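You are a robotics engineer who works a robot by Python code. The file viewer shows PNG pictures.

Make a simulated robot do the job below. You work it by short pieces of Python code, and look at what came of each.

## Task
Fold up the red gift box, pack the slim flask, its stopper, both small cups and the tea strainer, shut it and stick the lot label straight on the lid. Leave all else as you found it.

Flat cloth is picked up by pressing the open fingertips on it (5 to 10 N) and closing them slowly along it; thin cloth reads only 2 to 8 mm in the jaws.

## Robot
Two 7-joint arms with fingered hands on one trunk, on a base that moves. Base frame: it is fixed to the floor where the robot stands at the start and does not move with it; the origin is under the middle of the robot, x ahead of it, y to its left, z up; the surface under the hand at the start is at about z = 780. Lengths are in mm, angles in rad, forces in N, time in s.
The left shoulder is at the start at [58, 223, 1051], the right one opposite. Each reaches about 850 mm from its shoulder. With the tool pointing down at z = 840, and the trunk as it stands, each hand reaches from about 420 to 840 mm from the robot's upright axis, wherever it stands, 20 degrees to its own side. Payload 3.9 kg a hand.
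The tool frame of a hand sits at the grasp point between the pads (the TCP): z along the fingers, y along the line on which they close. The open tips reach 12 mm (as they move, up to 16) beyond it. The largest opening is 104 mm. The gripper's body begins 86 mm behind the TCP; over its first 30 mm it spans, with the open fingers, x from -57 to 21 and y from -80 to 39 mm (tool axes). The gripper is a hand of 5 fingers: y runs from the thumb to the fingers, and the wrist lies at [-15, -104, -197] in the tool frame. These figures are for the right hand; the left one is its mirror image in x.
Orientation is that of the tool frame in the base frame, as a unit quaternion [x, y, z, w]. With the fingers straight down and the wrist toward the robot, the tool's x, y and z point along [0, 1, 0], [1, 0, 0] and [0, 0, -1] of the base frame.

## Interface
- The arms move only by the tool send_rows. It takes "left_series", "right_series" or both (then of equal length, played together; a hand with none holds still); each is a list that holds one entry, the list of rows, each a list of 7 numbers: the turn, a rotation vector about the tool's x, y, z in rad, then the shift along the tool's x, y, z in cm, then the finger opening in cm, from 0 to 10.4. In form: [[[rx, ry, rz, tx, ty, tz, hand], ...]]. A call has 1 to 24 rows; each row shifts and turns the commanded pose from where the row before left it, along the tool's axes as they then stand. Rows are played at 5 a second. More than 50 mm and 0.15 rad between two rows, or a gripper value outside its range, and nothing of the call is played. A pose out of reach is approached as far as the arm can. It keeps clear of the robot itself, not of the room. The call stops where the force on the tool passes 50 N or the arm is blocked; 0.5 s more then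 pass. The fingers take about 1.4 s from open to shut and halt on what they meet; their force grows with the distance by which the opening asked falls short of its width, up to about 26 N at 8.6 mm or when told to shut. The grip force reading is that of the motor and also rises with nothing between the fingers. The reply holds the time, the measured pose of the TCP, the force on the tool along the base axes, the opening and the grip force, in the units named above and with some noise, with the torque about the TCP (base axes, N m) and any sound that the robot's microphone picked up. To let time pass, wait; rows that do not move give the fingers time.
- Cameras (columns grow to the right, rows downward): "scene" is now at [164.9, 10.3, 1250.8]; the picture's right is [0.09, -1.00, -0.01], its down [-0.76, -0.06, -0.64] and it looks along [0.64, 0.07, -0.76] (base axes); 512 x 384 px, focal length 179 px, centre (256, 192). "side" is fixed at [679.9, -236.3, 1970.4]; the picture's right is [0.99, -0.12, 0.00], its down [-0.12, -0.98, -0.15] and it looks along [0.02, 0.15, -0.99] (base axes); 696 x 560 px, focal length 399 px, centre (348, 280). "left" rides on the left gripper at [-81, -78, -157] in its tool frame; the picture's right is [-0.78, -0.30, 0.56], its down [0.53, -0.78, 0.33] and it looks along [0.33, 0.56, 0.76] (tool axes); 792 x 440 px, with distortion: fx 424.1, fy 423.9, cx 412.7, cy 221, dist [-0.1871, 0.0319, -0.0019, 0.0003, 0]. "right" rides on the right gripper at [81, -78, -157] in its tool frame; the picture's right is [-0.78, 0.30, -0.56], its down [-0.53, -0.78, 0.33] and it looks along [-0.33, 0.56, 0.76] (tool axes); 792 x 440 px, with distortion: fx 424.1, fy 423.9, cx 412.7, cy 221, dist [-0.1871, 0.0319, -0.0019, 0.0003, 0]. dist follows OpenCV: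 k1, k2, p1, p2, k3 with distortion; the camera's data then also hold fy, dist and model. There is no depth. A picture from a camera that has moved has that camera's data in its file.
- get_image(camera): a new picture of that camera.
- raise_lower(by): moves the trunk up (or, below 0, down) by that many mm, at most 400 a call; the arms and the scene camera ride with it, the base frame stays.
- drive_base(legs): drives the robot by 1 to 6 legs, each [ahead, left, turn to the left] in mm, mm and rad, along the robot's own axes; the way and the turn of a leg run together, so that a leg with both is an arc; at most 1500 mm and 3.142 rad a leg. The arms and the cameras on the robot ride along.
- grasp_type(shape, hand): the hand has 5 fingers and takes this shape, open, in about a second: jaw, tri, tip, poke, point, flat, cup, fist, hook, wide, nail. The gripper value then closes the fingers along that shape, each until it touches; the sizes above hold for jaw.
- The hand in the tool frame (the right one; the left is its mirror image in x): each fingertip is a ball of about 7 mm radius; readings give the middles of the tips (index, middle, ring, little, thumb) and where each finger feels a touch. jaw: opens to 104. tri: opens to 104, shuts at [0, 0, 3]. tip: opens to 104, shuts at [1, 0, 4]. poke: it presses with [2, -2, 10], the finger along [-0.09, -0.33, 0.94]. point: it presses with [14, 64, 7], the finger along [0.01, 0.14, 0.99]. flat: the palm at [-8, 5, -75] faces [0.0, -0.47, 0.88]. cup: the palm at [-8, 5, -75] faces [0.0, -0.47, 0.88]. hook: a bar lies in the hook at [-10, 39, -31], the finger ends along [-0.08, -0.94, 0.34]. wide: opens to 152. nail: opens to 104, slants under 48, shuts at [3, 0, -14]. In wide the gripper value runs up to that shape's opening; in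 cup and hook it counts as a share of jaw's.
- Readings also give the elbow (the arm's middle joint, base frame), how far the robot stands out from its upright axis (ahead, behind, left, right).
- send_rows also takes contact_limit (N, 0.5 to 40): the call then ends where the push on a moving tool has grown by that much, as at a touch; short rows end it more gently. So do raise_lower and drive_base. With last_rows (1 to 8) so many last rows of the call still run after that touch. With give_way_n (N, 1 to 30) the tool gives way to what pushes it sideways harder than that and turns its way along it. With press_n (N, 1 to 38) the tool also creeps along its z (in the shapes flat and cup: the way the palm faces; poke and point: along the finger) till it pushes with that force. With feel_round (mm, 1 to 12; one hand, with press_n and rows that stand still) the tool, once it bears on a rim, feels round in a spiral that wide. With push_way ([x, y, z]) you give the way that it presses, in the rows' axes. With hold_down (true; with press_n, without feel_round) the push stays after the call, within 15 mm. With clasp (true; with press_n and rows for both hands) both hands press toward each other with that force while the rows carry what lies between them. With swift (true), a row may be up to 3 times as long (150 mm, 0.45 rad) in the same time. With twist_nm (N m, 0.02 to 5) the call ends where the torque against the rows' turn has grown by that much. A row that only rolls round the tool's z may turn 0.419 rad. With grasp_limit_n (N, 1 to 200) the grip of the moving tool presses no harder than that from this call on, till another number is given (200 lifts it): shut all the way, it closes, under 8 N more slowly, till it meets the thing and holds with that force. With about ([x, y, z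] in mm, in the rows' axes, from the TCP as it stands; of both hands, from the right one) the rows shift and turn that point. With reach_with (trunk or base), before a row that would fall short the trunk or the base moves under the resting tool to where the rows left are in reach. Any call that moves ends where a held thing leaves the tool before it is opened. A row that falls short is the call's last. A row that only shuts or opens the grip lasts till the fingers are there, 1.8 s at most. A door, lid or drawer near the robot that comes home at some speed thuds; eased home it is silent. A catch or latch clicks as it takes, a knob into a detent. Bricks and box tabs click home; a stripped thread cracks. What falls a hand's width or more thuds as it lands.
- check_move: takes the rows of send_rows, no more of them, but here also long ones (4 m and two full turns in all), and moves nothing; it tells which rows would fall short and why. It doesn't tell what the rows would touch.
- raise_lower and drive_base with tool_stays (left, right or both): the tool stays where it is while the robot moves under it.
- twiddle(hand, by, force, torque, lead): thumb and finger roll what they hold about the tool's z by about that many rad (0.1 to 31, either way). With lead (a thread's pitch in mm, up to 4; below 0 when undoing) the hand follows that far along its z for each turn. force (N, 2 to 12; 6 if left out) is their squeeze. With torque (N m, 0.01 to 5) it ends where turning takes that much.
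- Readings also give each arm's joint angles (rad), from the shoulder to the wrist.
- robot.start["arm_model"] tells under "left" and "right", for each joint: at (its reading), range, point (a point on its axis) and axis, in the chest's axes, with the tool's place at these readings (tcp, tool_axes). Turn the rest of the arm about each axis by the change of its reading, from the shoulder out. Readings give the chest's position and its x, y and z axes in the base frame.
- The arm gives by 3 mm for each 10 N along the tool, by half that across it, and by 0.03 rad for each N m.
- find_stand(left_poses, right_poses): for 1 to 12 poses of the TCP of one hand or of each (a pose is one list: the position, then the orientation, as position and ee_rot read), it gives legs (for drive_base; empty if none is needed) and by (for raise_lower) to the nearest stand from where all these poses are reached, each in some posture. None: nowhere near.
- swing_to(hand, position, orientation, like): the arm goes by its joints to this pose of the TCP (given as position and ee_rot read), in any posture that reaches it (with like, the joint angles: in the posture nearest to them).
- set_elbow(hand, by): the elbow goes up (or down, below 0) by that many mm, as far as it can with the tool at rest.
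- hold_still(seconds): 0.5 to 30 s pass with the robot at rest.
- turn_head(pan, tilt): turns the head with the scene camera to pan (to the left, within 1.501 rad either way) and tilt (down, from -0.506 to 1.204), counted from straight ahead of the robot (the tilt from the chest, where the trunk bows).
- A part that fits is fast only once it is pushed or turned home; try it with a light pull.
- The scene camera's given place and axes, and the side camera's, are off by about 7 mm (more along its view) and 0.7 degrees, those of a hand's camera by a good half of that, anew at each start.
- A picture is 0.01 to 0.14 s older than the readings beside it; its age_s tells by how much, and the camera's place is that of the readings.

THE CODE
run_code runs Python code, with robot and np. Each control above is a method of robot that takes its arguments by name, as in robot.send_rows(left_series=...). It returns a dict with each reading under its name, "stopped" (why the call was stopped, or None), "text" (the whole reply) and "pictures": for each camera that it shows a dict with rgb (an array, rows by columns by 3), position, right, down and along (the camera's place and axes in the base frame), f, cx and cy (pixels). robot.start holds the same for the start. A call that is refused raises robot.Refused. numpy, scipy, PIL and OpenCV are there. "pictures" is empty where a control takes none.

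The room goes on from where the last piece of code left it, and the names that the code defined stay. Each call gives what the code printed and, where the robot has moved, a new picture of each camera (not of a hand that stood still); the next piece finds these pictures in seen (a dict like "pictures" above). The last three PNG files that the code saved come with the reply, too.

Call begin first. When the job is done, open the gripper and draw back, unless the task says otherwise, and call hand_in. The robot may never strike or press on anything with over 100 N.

Request:
begin()

```text
The code runs in /workdir/runs/start0.
time_s: 0.0
left_position: [345.9, 353.9, 1022.4]
left_ee_rot: [0.707, 0.707, -0.002, 0.0]
left_contact_force: [-0.1, 0.0, 0.5]
left_ft_torque: [-0.02, 0.0, -0.01]
left_finger_gap: 103.6
left_gripper_force: 0.0
left_shape: jaw
left_fingertips: [[-5.7, 57.8, 2.9], [11.5, 59.6, 3.2], [28.3, 59.2, 0.0], [43.3, 56.7, -19.4], [0.2, -58.6, 2.5]]
left_joint angles: [0.494, 1.487, 0.466, 2.325, 1.613, -1.731, 0.724]
left_elbow: [80.9, 549.5, 1042.0]
right_position: [503.3, 9.8, 1000.8]
right_ee_rot: [0.707, 0.707, -0.001, 0.0]
right_contact_force: [-0.1, 0.2, 0.3]
right_ft_torque: [0.0, 0.01, -0.01]
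right_finger_gap: 103.8
right_gripper_force: 0.0
right_shape: jaw
right_fingertips: [[5.9, 58.5, 2.8], [-10.7, 59.0, 3.7], [-28.5, 59.0, 0.5], [-42.5, 56.6, -19.2], [-0.2, -58.6, 2.2]]
right_joint angles: [1.84, 0.26, -1.206, 1.773, -2.063, 1.852, -1.798]
right_elbow: [377.0, -290.1, 1089.2]
trunk travel left (down, up): [-175.0, 216.0]
robot x, y, heading: [-1.6, -1.4, -0.003]
stands out: [580.0, 424.0, 623.0, 352.0]
chest position: [20.6, 1.2, 1057.2]
chest axes: [[0.9858, -0.0003, -0.1677], [0.0, 1.0, -0.0018], [0.1677, 0.0018, 0.9858]]
head pan, tilt: [0.089, 0.702]
at 0 s; pictures: scene, right, left, side
```

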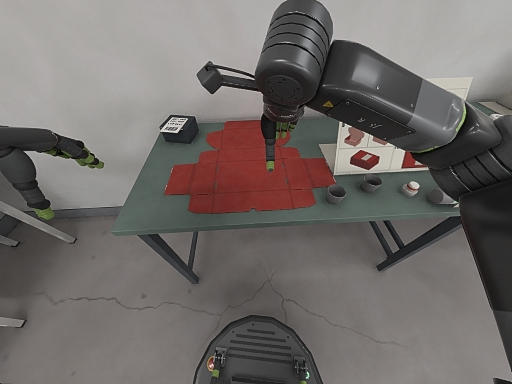

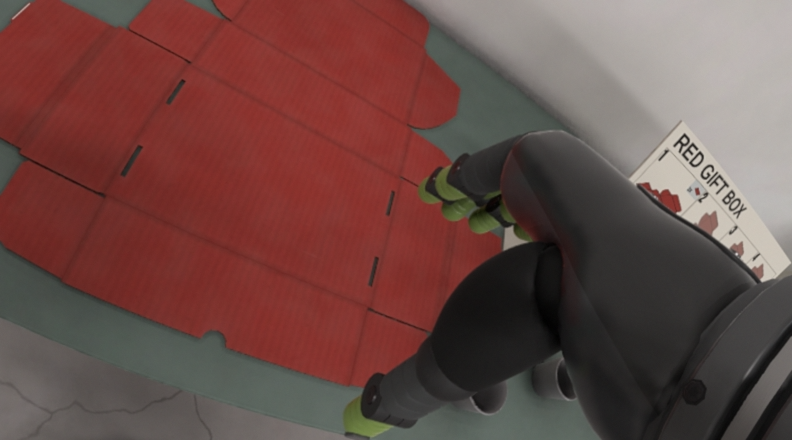

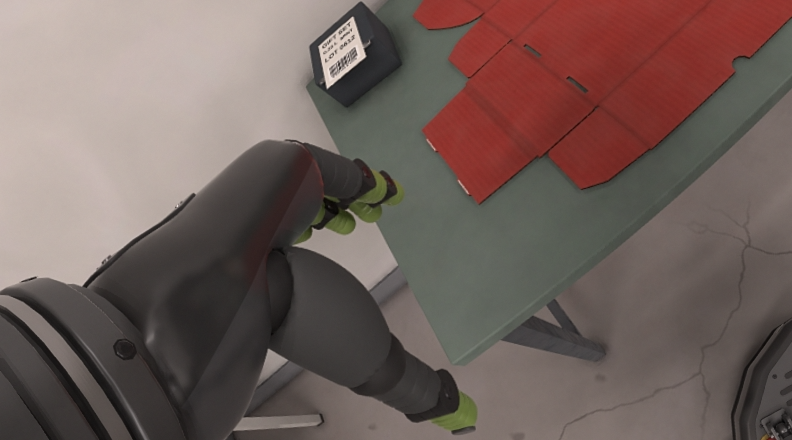

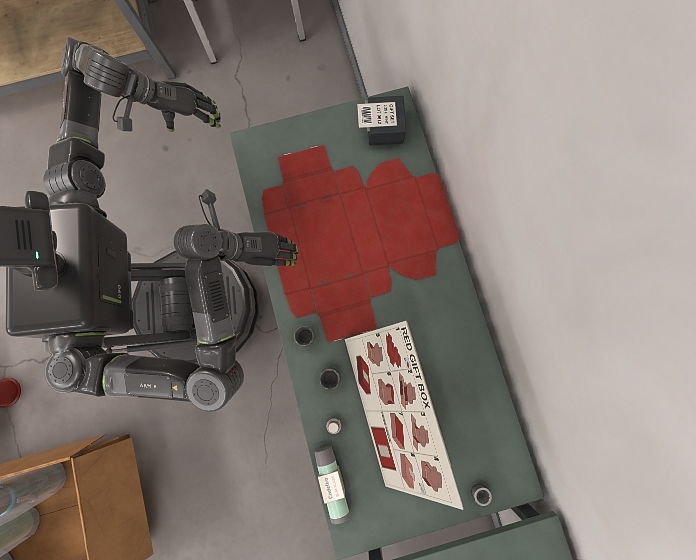

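```python
import cv2, numpy as np, json
from PIL import Image
print(robot.start.keys())
for k,v in robot.start['pictures'].items():
    print(k,{a:(b if a!='rgb' else b.shape) for a,b in v.items()})
print(robot.start['arm_model'])
def up(img,box=None,s=3,name='a.png',rot=0):
    if box: img=img[box[1]:box[3],box[0]:box[2]]
    im=Image.fromarray(img).resize((int(img.shape[1]*s),int(img.shape[0]*s)),Image.LANCZOS)
    if rot: im=im.rotate(rot,expand=True,resample=Image.BICUBIC)
    im.save(name)
P=robot.start['pictures']
up(P['side']['rgb'],(220,70,580,560),3,'a.png')
up(P['side']['rgb'],(330,300,480,520),6,'b.png',rot=90)
```

```text
dict_keys(['stopped', 'text', 'time_s', 'left_position', 'left_ee_rot', 'left_contact_force', 'left_ft_torque', 'left_finger_gap', 'left_gripper_force', 'left_shape', 'left_fingertips', 'left_joint angles', 'left_elbow', 'right_position', 'right_ee_rot', 'right_contact_force', 'right_ft_torque', 'right_finger_gap', 'right_gripper_force', 'right_shape', 'right_fingertips', 'right_joint angles', 'right_elbow', 'trunk travel left (down, up)', 'robot x, y, heading', 'stands out', 'chest position', 'chest axes', 'head pan, tilt', 'pictures', 'arm_model'])
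scene {'position': array([ 164.9,   10.3, 1250.8]), 'right': array([ 0.0876, -0.9961, -0.0131]), 'down': array([-0.7622, -0.0585, -0.6447]), 'along': array([ 0.6414,  0.0665, -0.7643]), 'f': 179.2, 'cx': 256.0, 'cy': 192.0, 'age_s': 0.044, 'rgb': (384, 512, 3)}
right {'position': array([ 426.5,   90.6, 1158.1]), 'right': array([ 0.2964, -0.776 ,  0.5569]), 'down': array([-0.777 , -0.5349, -0.3319]), 'along': array([ 0.5554, -0.3343, -0.7614]), 'f': 424.1, 'cx': 412.7, 'cy': 221.0, 'fy': 423.9, 'dist': array([-0.1871,  0.0319, -0.0019,  0.0003,  0.    ]), 'model': 'radial', 'age_s': 0.017, 'rgb': (440, 792, 3)}
left {'position': array([ 267.2,  274. , 1178.1]), 'right': array([-0.2976, -0.7772, -0.5544]), 'down': array([-0.7771,  0.5345, -0.3322]), 'along': array([ 0.5546,  0.332 , -0.7631]), 'f': 424.1, 'cx': 412.7, 'cy': 221.0, 'fy': 423.9, 'dist': array([-0.1871,  0.0319, -0.0019,  0.0003,  0.    ]), 'model': 'radial', 'age_s': 0.026, 'rgb': (440, 792, 3)}
side {'position': array([ 679.9, -236.3, 1970.4]), 'right': array([ 0.9928, -0.1194,  0.    ]), 'down': array([-0.1181, -0.9822, -0.1462]), 'along': array([ 0.0175,  0.1452, -0.9893]), 'f': 399.0, 'cx': 348.0, 'cy': 280.0, 'age_s': 0.048, 'rgb': (560, 696, 3)}
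{'left': {'at': [0.49358, 1.48772, 0.466, 2.3246, 1.61216, -1.73102, 0.72484], 'range': [[-1.15192, 2.96706], [-0.40143, 2.56563], [-2.56563, 2.56563], [0.03491, 2.51327], [-2.86234, 2.86234], [-2.00713, 2.00713], [-3.00197, 3.00197]], 'point': [[38.6, 151.7, 0.7], [38.6, 221.2, 0.8], [42.4, 319.1, -6.2], [62.8, 548.4, -6.1], [109.1, 500.0, 66.5], [189.6, 365.1, 199.2], [229.6, 365.2, 161.5]], 'axis': [[0.0003, -1.0, -0.0018], [0.88, -0.0006, 0.4749], [-0.0391, -0.9967, 0.0713], [0.8182, -0.0729, -0.5703], [-0.3914, 0.6559, -0.6455], [-0.4546, -0.7477, -0.4841], [-0.7274, -0.0021, 0.6862]], 'slides': [False, False, False, False, False, False, False], 'tcp': [325.7, 350.6, 22.3], 'tool_axes': [[-0.0005, 1.0, 0.0025], [0.9858, 0.0, 0.1679], [0.1679, 0.0026, -0.9858]]}, 'right': {'at': [1.83975, 0.2604, -1.20567, 1.77325, -2.06263, 1.85179, -1.79769], 'range': [[-1.15192, 2.96706], [-0.40143, 2.56563], [-2.56563, 2.56563], [0.03491, 2.51327], [-2.86234, 2.86234], [-2.00713, 2.00713], [-3.00197, 3.00197]], 'point': [[38.7, -155.4, 0.2], [38.7, -224.9, 0.1], [130.2, -250.2, 25.4], [346.5, -291.3, 92.6], [360.1, -202.2, 133.1], [349.0, -9.9, 205.1], [389.0, -9.8, 167.3]], 'axis': [[0.0003, -1.0, -0.0018], [0.2669, 0.0018, -0.9637], [0.9313, -0.2577, 0.2574], [-0.3378, -0.3467, 0.875], [-0.0538, 0.9353, 0.3498], [-0.6688, 0.2264, -0.7081], [0.7273, 0.0021, -0.6863]], 'slides': [False, False, False, False, False, False, False], 'tcp': [485.1, 5.6, 28.2], 'tool_axes': [[-0.0004, 1.0, 0.0025], [0.9858, 0.0, 0.1679], [0.1679, 0.0026, -0.9858]]}}
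at 0 s; pictures: a.png, b.png
```

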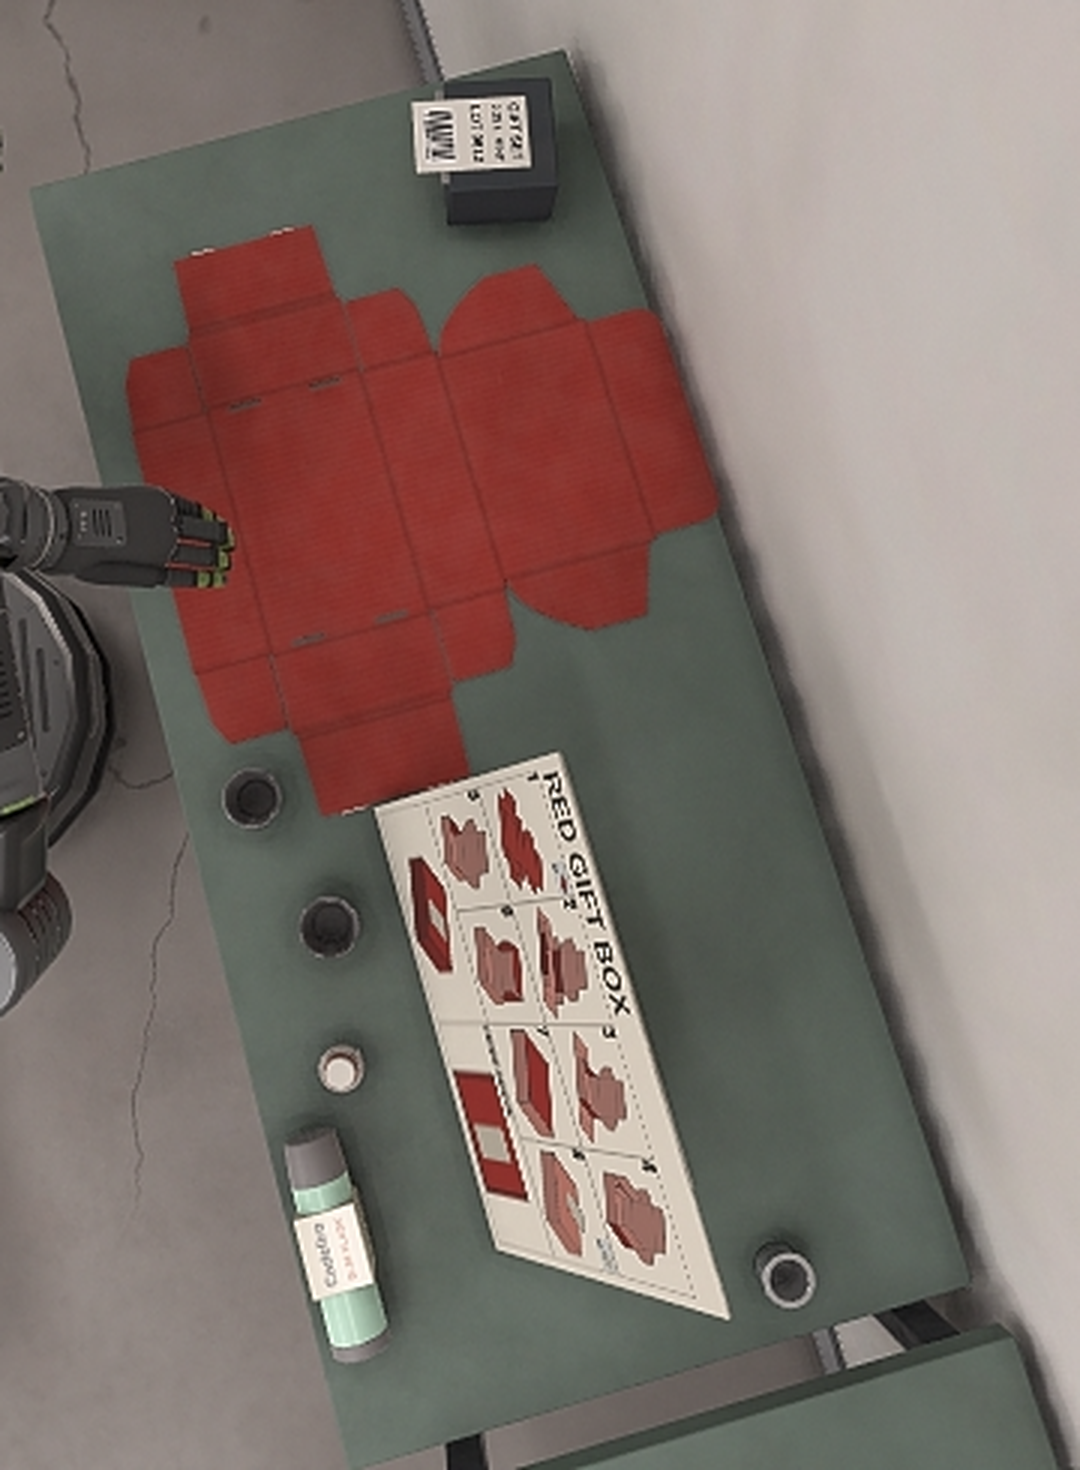

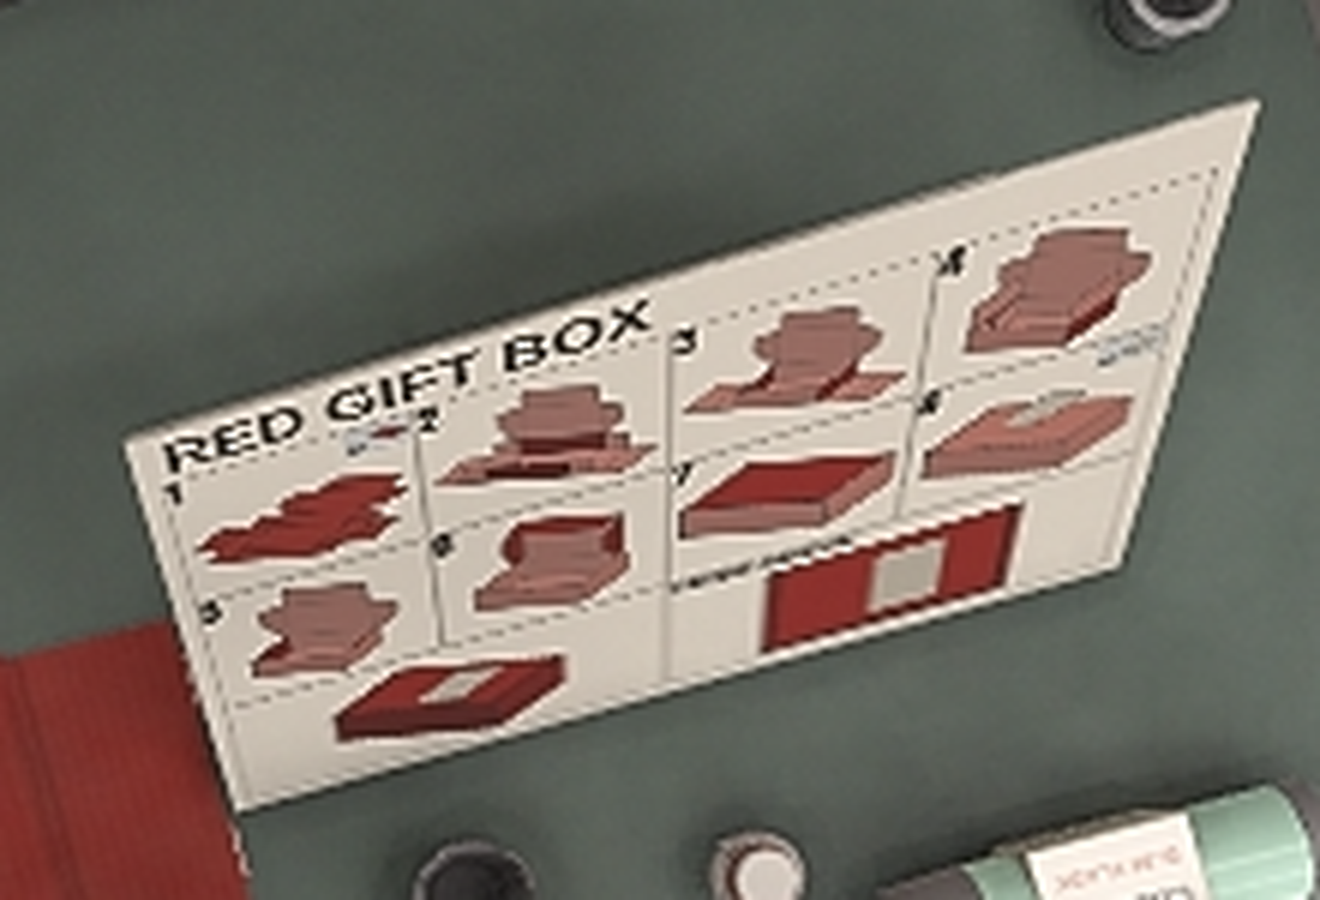

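```python
from scipy.spatial.transform import Rotation as Rot
np.set_printoptions(precision=1,suppress=True,linewidth=160)
def ray(c,u,v):
    if 'dist' in c:
        K=np.array([[c['f'],0,c['cx']],[0,c['fy'],c['cy']],[0,0,1.]])
        p=cv2.undistortPointsIter(np.array([[[u,v]]],float),K,np.array(c['dist'],float),None,None,(3,100,1e-9))[0,0]
        x,y=p
    else:
        x=(u-c['cx'])/c['f'];y=(v-c['cy'])/c['f']
    d=x*np.array(c['right'])+y*np.array(c['down'])+np.array(c['along'])
    return np.array(c['position'],float),d/np.linalg.norm(d)
def onz(c,u,v,z=780):
    o,d=ray(c,u,v); return o+d*(z-o[2])/d[2]
def proj(c,p):
    p=np.atleast_2d(np.array(p,float))-c['position']
    X=p@c['right'];Y=p@c['down'];Z=p@c['along']
    x=X/Z;y=Y/Z
    if 'dist' in c:
        k1,k2,p1,p2,k3=c['dist'];r2=x*x+y*y
        f=1+k1*r2+k2*r2*r2+k3*r2**3
        xd=x*f+2*p1*x*y+p2*(r2+2*x*x);yd=y*f+p1*(r2+2*y*y)+2*p2*x*y
        return np.stack([c['cx']+c['f']*xd,c['cy']+c['fy']*yd],1).squeeze()
    return np.stack([c['cx']+c['f']*x,c['cy']+c['f']*y],1).squeeze()
def tri(obs):
    A=np.zeros((3,3));b=np.zeros(3);rs=[]
    for c,u,v in obs:
        o,d=ray(c,u,v);M=np.eye(3)-np.outer(d,d);A+=M;b+=M@o;rs.append((o,M))
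    p=np.linalg.solve(A,b)
    return p,[float(np.linalg.norm(M@(p-o)).round(1)) for o,M in rs]
S=P['side']
def sa(x,y,z=780): return onz(S,220+x/3-1/3,70+y/3-1/3,z)
for n,(x,y) in dict(tabNL=(31,188),tabFL=(567,50),tabFR=(970,1285),tabNR=(350,1465),bNL=(208,410),bFL=(361,372),bFR=(428,608),bNR=(272,655),lidNL=(438,352),lidNR=(507,582),lidFL=(586,322),lidFR=(652,540),tuckL=(655,310),tuckR=(718,510),frontL=(135,432),frontR=(195,675),
   sideL1=(190,335),sideL2=(340,297),rollL1=(176,263),rollL2=(313,226),rollR1=(322,815),rollR2=(468,775),cardL=(376,806),cardR=(497,1248)).items():
    print(n,sa(x,y))
for n,(x,y,z) in dict(cup1=(252,797,820),cup2=(329,926,820),stop=(340,1069,810),fl1=(312,1135,805),fl2=(360,1358,805),str=(788,1278,830),lab=(470,135,850)).items():
    print(n,sa(x,y,z))
```

```text
tabNL [384.1 456.2 780. ]
tabFL [972.6 546.4 780. ]
tabFR [1167.8 -737.1  780. ]
tabNR [ 577.6 -820.7  780. ]
bNL [546.9 189.5 780. ]
bFL [708.7 211.3 780. ]
bFR [746.8 -43.5 780. ]
bNR [585.6 -72.2 780. ]
lidNL [790.8 223.4 780. ]
lidNR [829.4 -26.6 780. ]
lidFL [948.5 237.5 780. ]
lidFR [981.6  -1.1 780. ]
tuckL [1022.1  241.9  780. ]
tuckR [1053.2   21.8  780. ]
frontL [469.9 175.  780. ]
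frontR [507.1 -83.1 780. ]
sideL1 [536.2 272.7 780. ]
sideL2 [696.4 295.5 780. ]
rollL1 [529.2 353.6 780. ]
rollL2 [677.  377.6 780. ]
rollR1 [ 617.7 -235.7  780. ]
rollR2 [ 765.2 -214.1  780. ]
cardL [ 671.4 -233.4  780. ]
cardR [ 735.3 -652.5  780. ]
cup1 [ 555.5 -210.9  820. ]
cup2 [ 614.8 -338.7  820. ]
stop [ 609.8 -469.7  810. ]
fl1 [ 577.  -525.8  805. ]
fl2 [ 598.9 -721.5  805. ]
str [ 987.2 -690.9  830. ]
lab [845.1 419.6 850. ]
at 0 s; pictures: none, as the robot has not moved
```

```python
ST={'r':robot.start}
CMD={}
def meas(h):
    r=ST['r'];return np.array(r[h+'_position'],float),Rot.from_quat(r[h+'_ee_rot']).as_matrix()
GAP={'left':10.4,'right':10.4}
def sync(h=None):
    for k in ([h] if h else ['left','right']): CMD[k]=meas(k)
sync()
def brief(r,hs=('left','right')):
    s=f"t={r['time_s']} stopped={r['stopped']}"
    for h in hs:
        s+=f"\n {h}: p={np.array(r[h+'_position'])} F={np.array(r[h+'_contact_force'])} gap={r[h+'_finger_gap']} g={r[h+'_gripper_force']}"
    known=('time_s','left_','right_','trunk travel','robot x','stands out','chest ','head pan')
    for l in r['text'].split('\n'):
        if l.strip() and (not l.startswith(known) or 'touch' in l or 'feel' in l): s+='\n  | '+l
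    print(s)
def mkrows(p0,R0,poses,gaps):
    rows=[]
    for (p,R),g in zip(poses,gaps):
        rv=Rot.from_matrix(R0.T@R).as_rotvec(); t=R0.T@(p-p0)/10
        rows.append([*map(float,rv),*map(float,t),float(g)]); p0,R0=p,R
    return rows
def interp(p0,R0,p1,R1,n):
    rv=Rot.from_matrix(R0.T@R1).as_rotvec()
    return [(p0+(p1-p0)*k/n,R0@Rot.from_rotvec(rv*k/n).as_matrix()) for k in range(1,n+1)]
def nsteps(p0,R0,p1,R1,step=30,astep=0.12):
    return max(1,int(np.ceil(np.linalg.norm(p1-p0)/step)),int(np.ceil(Rot.from_matrix(R0.T@R1).magnitude()/astep)))
def play(paths,gaps=None,quiet=False,**kw):
    # paths: {hand:[(p,R),...]} equal length ; gaps: {hand:[...]}
    n=len(next(iter(paths.values()))); r=None
    for i in range(0,n,24):
        a={}
        for h,ps in paths.items():
            g=(gaps or {}).get(h,None)
            g=[GAP[h]]*n if g is None else (list(g) if np.ndim(g) else [g]*n)
            a[h+'_series']=[mkrows(*CMD[h],ps[i:i+24],g[i:i+24])]
            GAP[h]=g[min(n,i+24)-1]
        r=robot.send_rows(**a,**kw); ST['r']=r
        for h,ps in paths.items():
            CMD[h]=ps[min(n,i+24)-1]
            if r['stopped'] or kw.get('press_n') or kw.get('give_way_n'): sync(h)
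        if r['stopped']: break
    if not quiet: brief(r,list(paths))
    return r
def move(h,p=None,R=None,gap=None,step=30,astep=0.12,d=None,**kw):
    p0,R0=CMD[h]; p=p0 if p is None else np.array(p,float); R=R0 if R is None else R
    if d is not None: p=p+np.array(d,float)
    n=nsteps(p0,R0,p,R,step,astep)
    return play({h:interp(p0,R0,p,R,n)},{h:gap},**kw)
def check(h,poses,frm=None):
    p0,R0=frm or CMD[h]
    r=robot.check_move(**{h+'_series':[mkrows(p0,R0,poses,[GAP[h]]*len(poses))]})
    return r['text']
def swing(h,p,R,like=None):
    kw={} if like is None else {'like':list(like)}
    r=robot.swing_to(hand=h,position=list(map(float,p)),orientation=list(map(float,Rot.from_matrix(R).as_quat())),**kw);ST['r']=r
    CMD[h]=(np.array(p,float),R); 
    if r['stopped']: sync(h)
    brief(r,[h]);return r
CAMT={}
for h in ['left','right']:
    c=P[h];p,R=meas(h)
    M=np.stack([c['right'],c['down'],c['along']],1)
    CAMT[h]=(R.T@(c['position']-p),Rot.from_matrix(R.T@M).as_matrix())
print(CAMT)
def campose(h,cp,target,pix=(412.7,221),upv=(0,0,1),roll=0):
    z=np.array(target,float)-cp;z/=np.linalg.norm(z)
    x=np.cross(z,upv);x/=np.linalg.norm(x);y=np.cross(z,x)
    M=np.stack([x,y,z],1)@Rot.from_rotvec([0,0,roll]).as_matrix()
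    d=np.array([(pix[0]-412.7)/424,(pix[1]-221)/424,1]);d/=np.linalg.norm(d)
    ax=np.cross(d,[0,0,1]);s=np.linalg.norm(ax)
    if s>1e-9: M=M@Rot.from_rotvec(ax/s*np.arcsin(s)).as_matrix()
    R=M@CAMT[h][1].T
    return np.array(cp,float)-R@CAMT[h][0],R
p,R=campose('right',np.array([380,-430,1100.]),[740,-437,920],pix=(240,190))
print(p,R.round(2))
print(check('right',[(p,R)]))
```

```text
{'left': (array([ -80.3,  -79.1, -155.3]), array([[-0.8,  0.5,  0.3],
       [-0.3, -0.8,  0.6],
       [ 0.6,  0.3,  0.8]])), 'right': (array([  80.6,  -77. , -157.3]), array([[-0.8, -0.5, -0.3],
       [ 0.3, -0.8,  0.6],
       [-0.6,  0.3,  0.8]]))}
[ 512.1 -501.4  979.1] [[ 0.3  0.7  0.6]
 [ 0.8 -0.5  0.2]
 [ 0.5  0.5 -0.8]]
every row is in reach
right fingertips at the last pose, as now bent (base frame): [[557.0, -527.0, 1008.0], [554.0, -541.0, 999.0], [547.0, -556.0, 994.0], [529.0, -572.0, 1000.0], [470.0, -473.0, 952.0]]
at 0 s; pictures: scene, side
```

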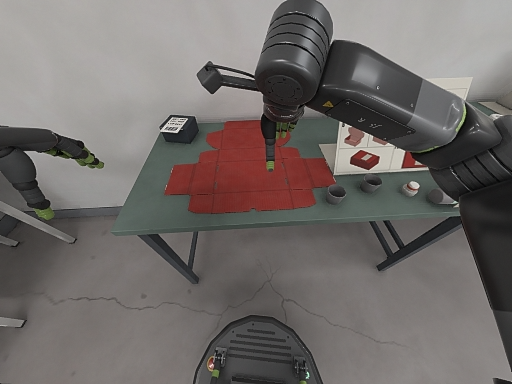

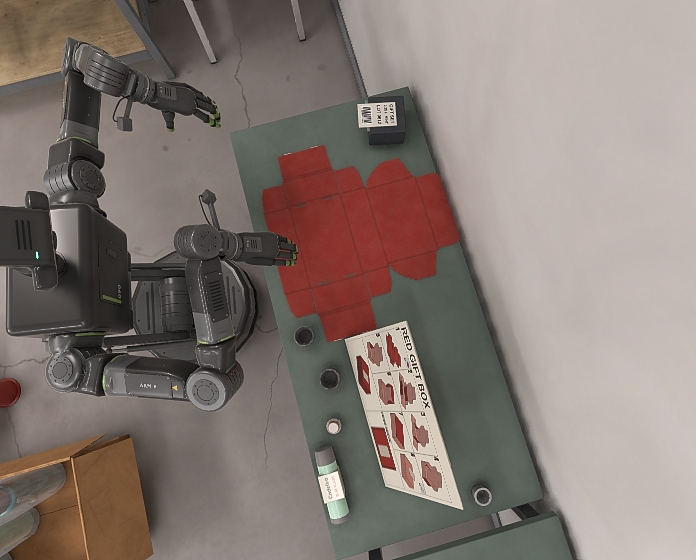

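```python
np.set_printoptions(precision=2,suppress=True,linewidth=160)
r=move('right',p,R)
print(r['text'])
print(Rot.from_matrix(meas('right')[1].T@R).as_rotvec())
c=robot.get_image(camera='right')['pictures']['right']
up(c['rgb'],(0,0,520,440),3,'a.png')
```

```text
t=4.2 stopped=None
 right: p=[ 511.7 -504.1  980.3] F=[-0.6  0.5  0.1] gap=103.6 g=0.0
  | right joints allow a turn about the tool's z of: [6.283, -0.175]
time_s: 4.2
left_position: [344.9, 352.8, 1021.6]
left_ee_rot: [0.707, 0.707, -0.001, 0.0]
left_contact_force: [-0.7, 0.3, 0.4]
left_ft_torque: [0.0, 0.02, -0.02]
left_finger_gap: 103.6
left_gripper_force: 0.0
left_shape: jaw
left_fingertips: [[-5.7, 57.8, 2.9], [11.5, 59.6, 3.2], [28.3, 59.2, 0.0], [43.3, 56.7, -19.4], [0.2, -58.6, 2.5]]
left_joint angles: [0.487, 1.475, 0.461, 2.325, 1.6, -1.733, 0.721]
left_elbow: [81.7, 551.2, 1038.4]
right_position: [511.7, -504.1, 980.3]
right_ee_rot: [0.797, 0.488, 0.347, 0.073]
right_contact_force: [-0.6, 0.5, 0.1]
right_ft_torque: [0.05, -0.02, -0.04]
right_finger_gap: 103.6
right_gripper_force: 0.0
right_shape: jaw
right_fingertips: [[5.9, 58.5, 2.8], [-10.7, 59.0, 3.7], [-28.5, 59.0, 0.5], [-42.5, 56.6, -19.2], [-0.2, -58.6, 2.2]]
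right_joint angles: [1.55, 1.785, -1.354, 1.981, -2.269, 0.48, -1.806]
right_elbow: [9.6, -546.4, 1067.0]
right joints allow a turn about the tool's z of: [6.283, -0.175]
trunk travel left (down, up): [-175.0, 216.0]
robot x, y, heading: [-1.7, -1.4, -0.003]
stands out: [569.0, 424.0, 620.0, 606.0]
chest position: [17.8, -0.3, 1059.3]
chest axes: [[0.9866, 0.0001, -0.163], [0.0, 1.0, 0.0004], [0.163, -0.0004, 0.9866]]
head pan, tilt: [0.089, 0.702]
[-0.   -0.   -0.01]
at 4 s; pictures: scene, right, side, a.png
```

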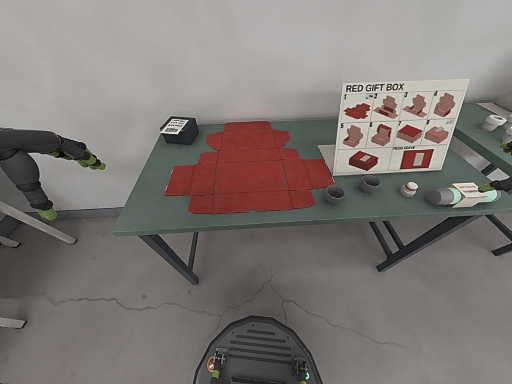

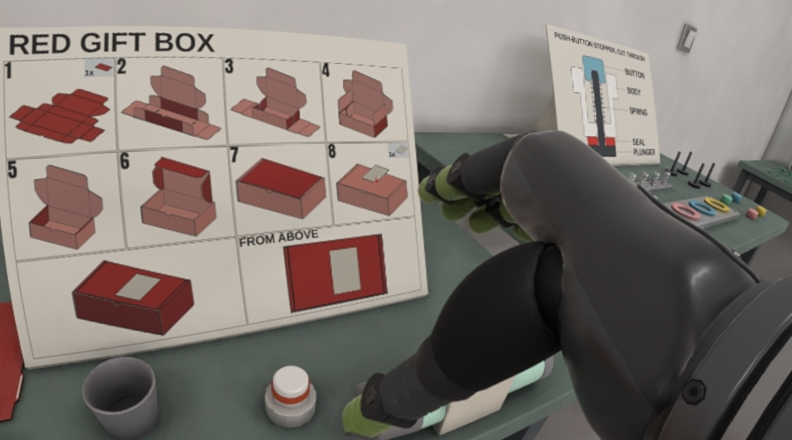

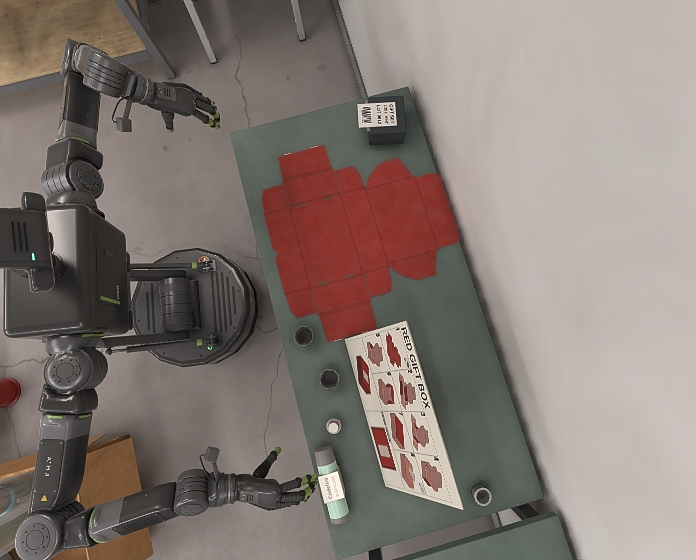

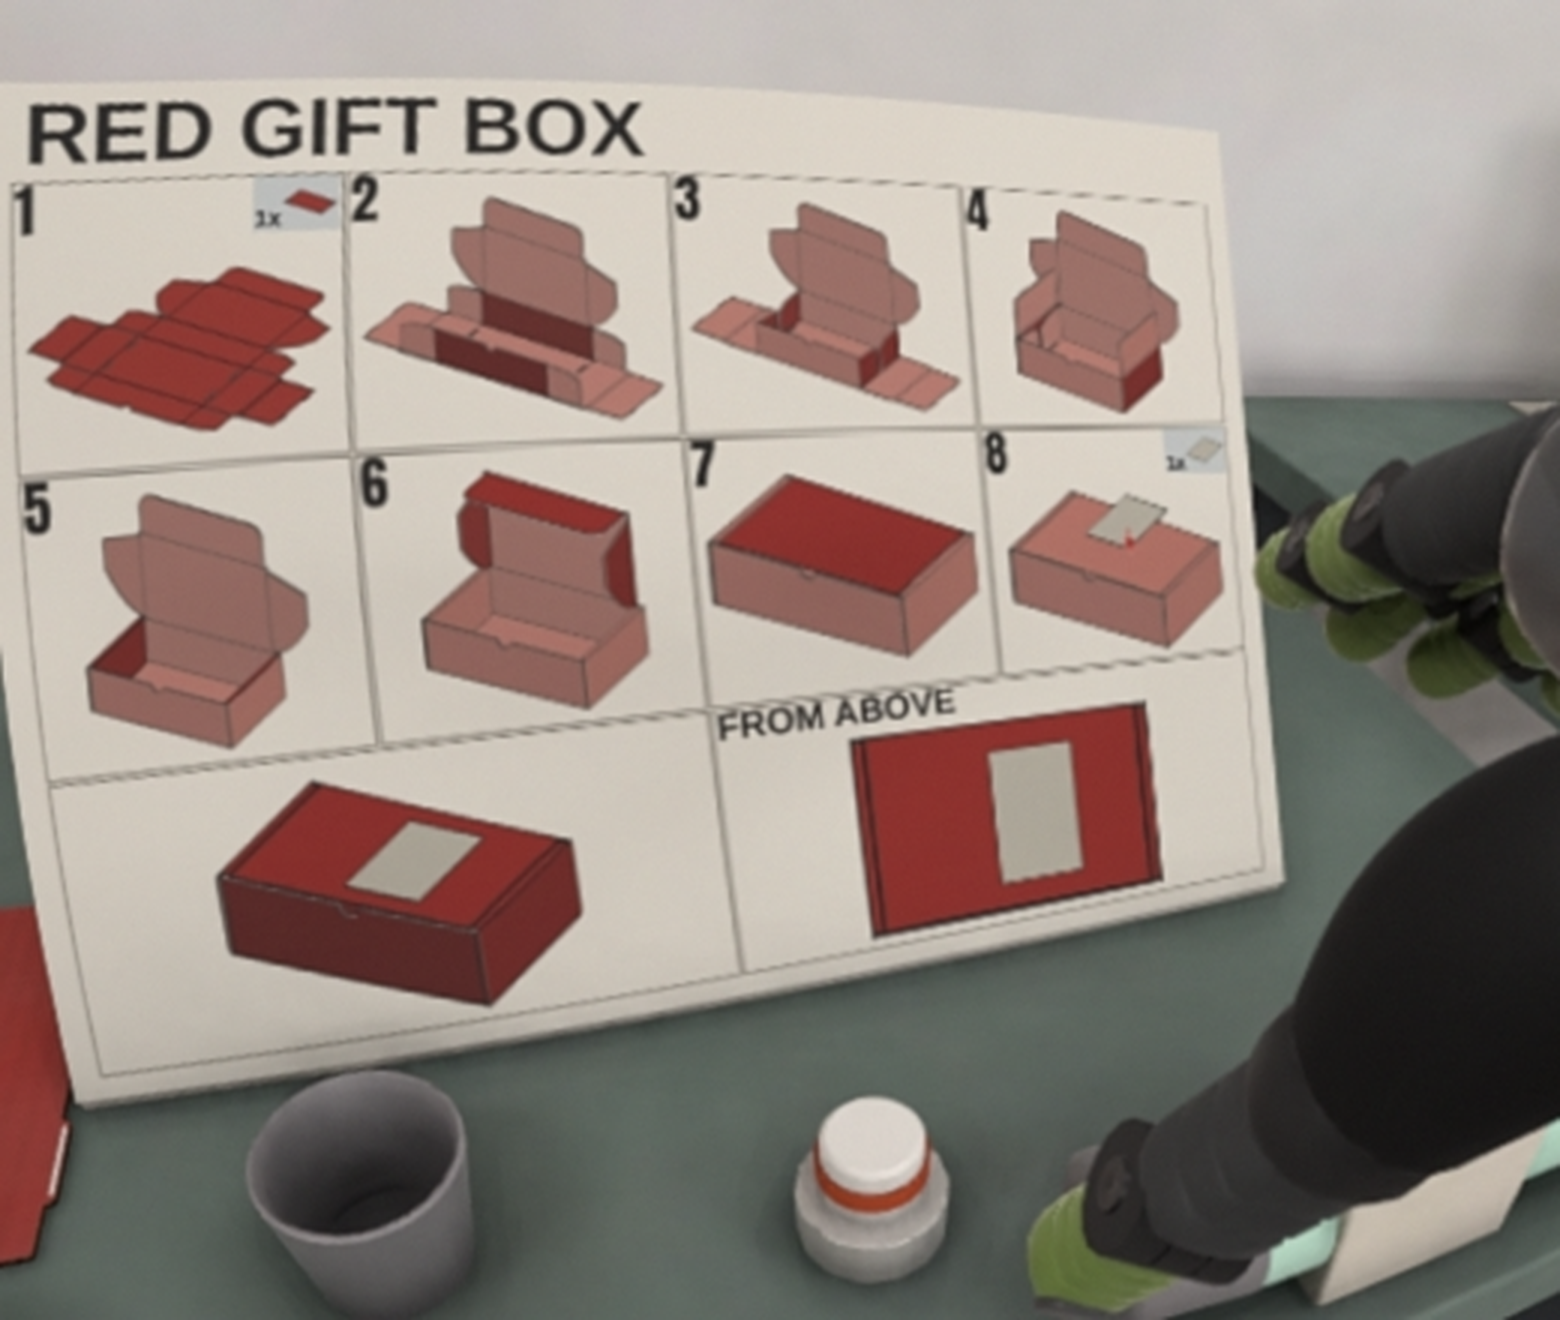

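```python
IM={}
def shot(cam,key=None):
    c=robot.get_image(camera=cam)['pictures'][cam]
    if key: IM[key]=c
    return c
IM['card0']=c
p,R=campose('right',np.array([480,-500,1040.]),[720,-540,860],pix=(240,190))
print(p,check('right',[(p,R)]))
```

```text
[ 577.76 -586.09  897.87] every row is in reach
right fingertips at the last pose, as now bent (base frame): [[623.0, -619.0, 918.0], [616.0, -632.0, 910.0], [606.0, -646.0, 906.0], [588.0, -659.0, 915.0], [536.0, -551.0, 878.0]]
at 4 s; pictures: scene, side
```

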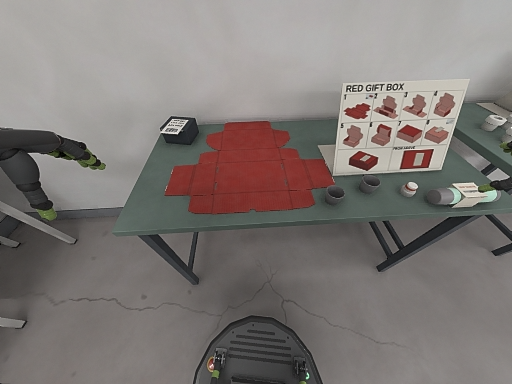

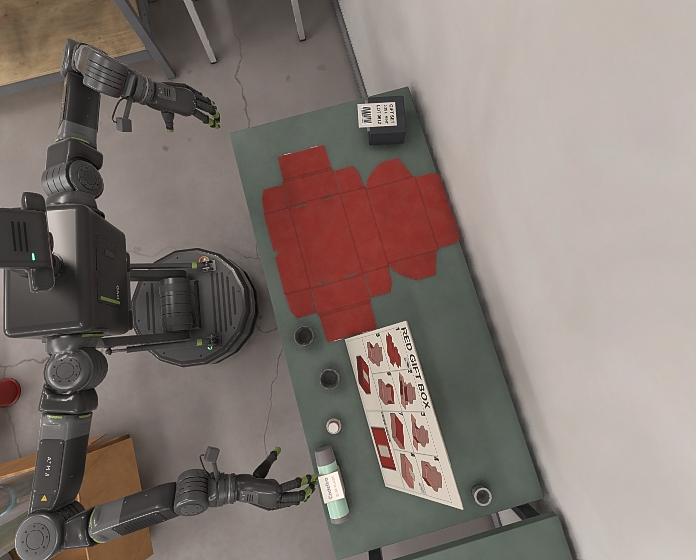

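```python
p,R=campose('right',np.array([480,-490,1070.]),[720,-530,860],pix=(240,190))
move('right',p,R)
c=shot('right','card1')
up(c['rgb'],(0,0,520,440),3,'a.png')
```

```text
t=5.7 stopped=None
 right: p=[ 566.4 -575.1  921.5] F=[-0.3  0.2  0.3] gap=103.6 g=0.1
  | right joints allow a turn about the tool's z of: [2.269, -0.349]
at 6 s; pictures: scene, right, side, a.png
```

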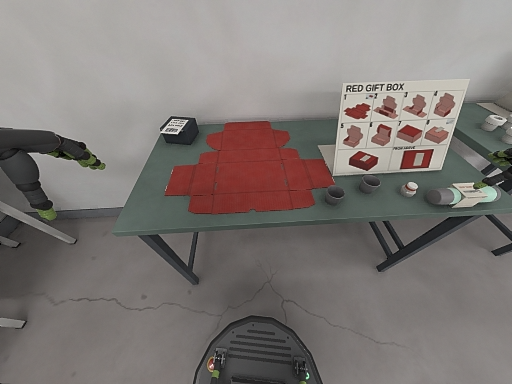

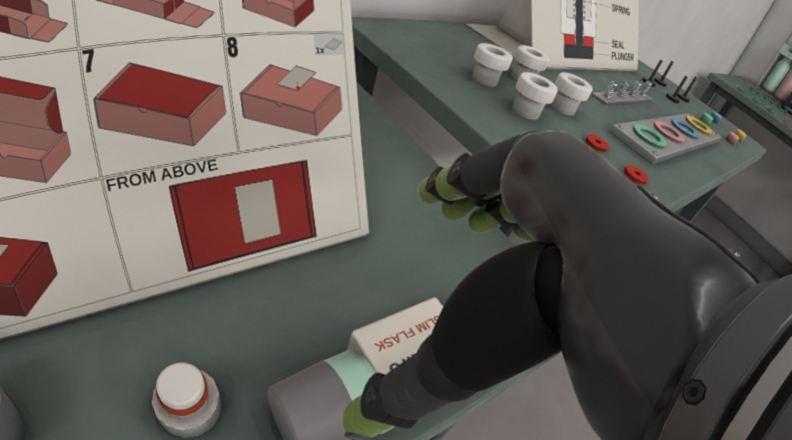

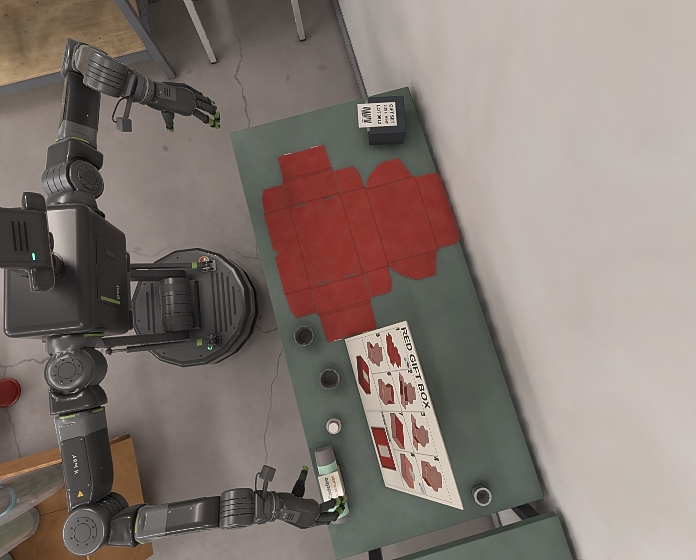

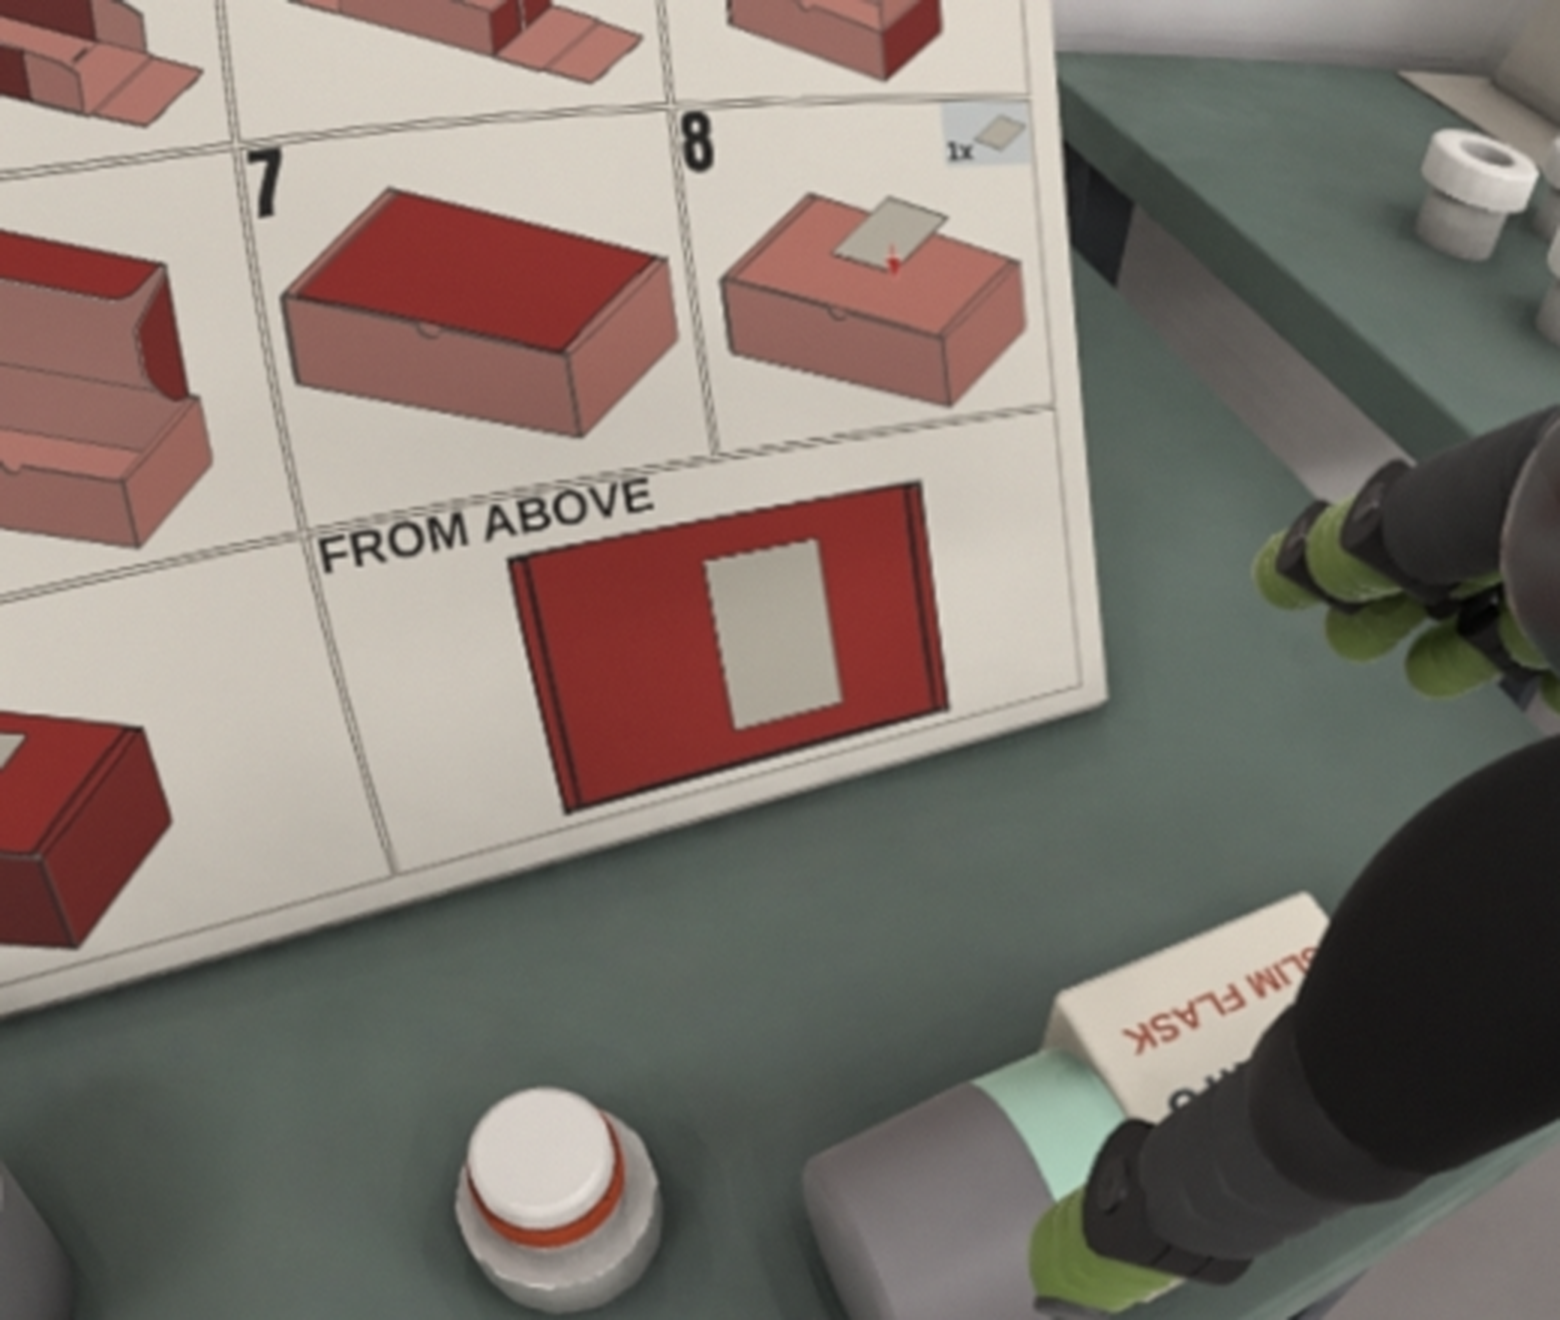

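```python
def und(c,pts):
    K=np.array([[c['f'],0,c['cx']],[0,c['fy'],c['cy']],[0,0,1.]])
    return cv2.undistortPointsIter(np.array(pts,float).reshape(-1,1,2),K,np.array(c['dist'],float),None,None,(3,100,1e-9)).reshape(-1,2)
box=und(c,np.array([[507,558],[920,481],[949,709],[566,815]])/3-1/3)
lab=und(c,np.array([[703,562],[818,539],[844,702],[736,731]])/3-1/3)
Hm=cv2.getPerspectiveTransform(box.astype('f4')*100,np.array([[-133,83],[133,83],[133,-83],[-133,-83]],'f4'))
L=cv2.perspectiveTransform(lab.reshape(-1,1,2)*100,Hm).reshape(-1,2);print(L,L.mean(0))
RD=np.array([[0,1,0],[1,0,0],[0,0,-1.]])
def Rz(a): return Rot.from_euler('z',a,degrees=True).as_matrix()
def Rx(a): return Rot.from_euler('x',a,degrees=True).as_matrix()
def Ry(a): return Rot.from_euler('y',a,degrees=True).as_matrix()
move('right',[480,-500,1000])
p,R=campose('right',np.array([470,-60,1130.]),[650,-40,780],pix=(260,220),upv=(1,0,0),roll=-0.5)
print(p,R,check('right',[(p,R)]))
move('right',p,R)
c=shot('right','s1')
```

```text
[[-18.72  56.78]
 [ 57.26  56.87]
 [ 57.89 -57.61]
 [-17.38 -58.02]] [19.76 -0.49]
t=7.8 stopped=None
 right: p=[ 480.2 -500.4 1002.1] F=[0.  0.3 0.3] gap=103.6 g=0.1
  | right joints allow a turn about the tool's z of: [5.411, -0.524]
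[ 549.97 -122.65  966.14] [[ 0.04  1.    0.04]
 [ 0.99 -0.04  0.13]
 [ 0.13  0.03 -0.99]] every row is in reach
right fingertips at the last pose, as now bent (base frame): [[608.0, -120.0, 968.0], [608.0, -137.0, 965.0], [608.0, -154.0, 967.0], [604.0, -172.0, 984.0], [491.0, -122.0, 964.0]]
t=11.5 stopped=None
 right: p=[ 549.2 -124.9  968.5] F=[ 0.6  0.7 -0.3] gap=103.6 g=0.1
  | right joints allow a turn about the tool's z of: [5.411, -0.698]
at 11 s; pictures: scene, right, side
```

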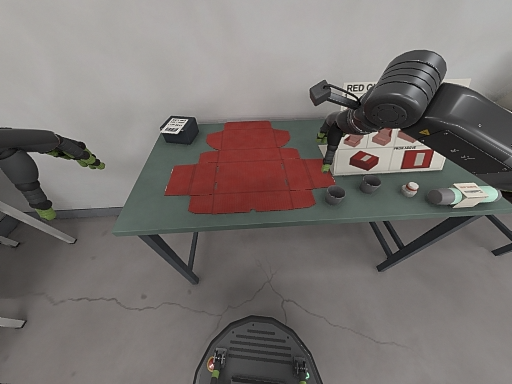

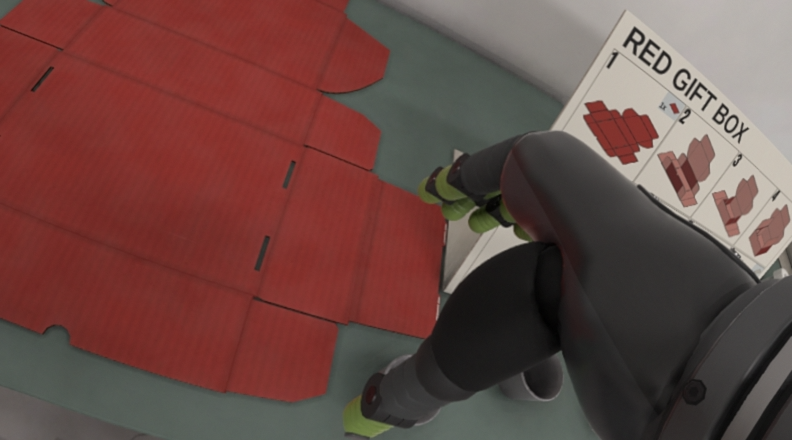

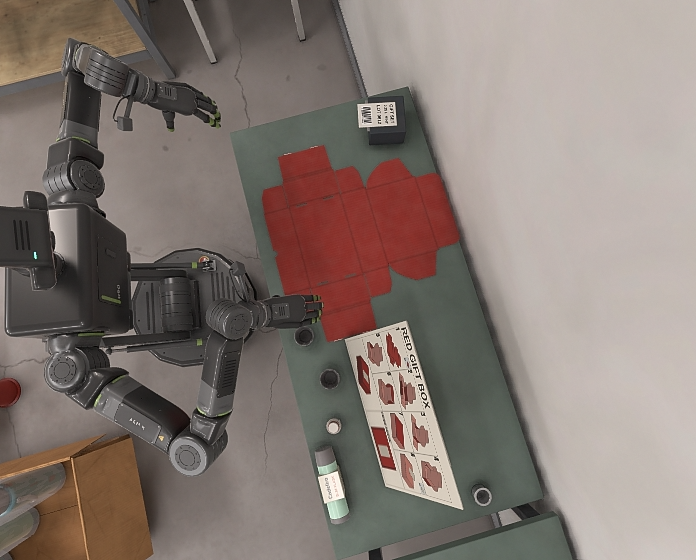

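```python
BO=np.array([647.,71.,780.]);BA=8.5
def B(x,y,z=0): return BO+Rz(BA)@np.array([x,y,z],float)
def toB(p): return Rz(BA).T@(np.array(p,float)-BO)
def ortho(c,z=2,xr=(-220,440),yr=(-340,340),s=2,grid=50,name=None):
    xs=np.arange(xr[1],xr[0],-1/s);ys=np.arange(yr[1],yr[0],-1/s)
    Y,X=np.meshgrid(ys,xs)
    pts=BO+np.stack([X.ravel(),Y.ravel(),np.full(X.size,z)],1)@Rz(BA).T
    uv=proj(c,pts)
    q=pts-c['position'];Z=q@c['along'];rr=np.linalg.norm(q-np.outer(Z,c['along']),axis=1)/np.maximum(Z,1e-6)
    uv[(Z<=0)|(rr>(1.6 if 'dist' in c else 9))]=-10
    im=cv2.remap(c['rgb'],uv[:,0].reshape(X.shape).astype('f4'),uv[:,1].reshape(X.shape).astype('f4'),cv2.INTER_CUBIC)
    if grid:
        ov=im.copy()
        for x in range(int(np.ceil(xr[0]/grid))*grid,int(xr[1]),grid):
            v=int(round((xr[1]-x)*s));cv2.line(ov,(0,v),(im.shape[1],v),(255,255,0),1)
        for y in range(int(np.ceil(yr[0]/grid))*grid,int(yr[1]),grid):
            u=int(round((yr[1]-y)*s));cv2.line(ov,(u,0),(u,im.shape[0]),(255,255,0),1)
        im=cv2.addWeighted(ov,0.3,im,0.7,0)
        for x in range(int(np.ceil(xr[0]/grid))*grid,int(xr[1]),grid):
            cv2.putText(im,str(x),(2,int((xr[1]-x)*s)-2),0,0.45,(255,255,255),1)
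        for y in range(int(np.ceil(yr[0]/grid))*grid,int(yr[1]),grid):
            cv2.putText(im,str(y),(int((yr[1]-y)*s)+2,12),0,0.45,(255,255,255),1)
    if name: Image.fromarray(im).save(name)
    return im
ortho(P['right'],name='a.png');ortho(P['left'],name='b.png');ortho(IM['s1'],name='c.png');
```

```text
at 11 s; pictures: a.png, b.png, c.png
```

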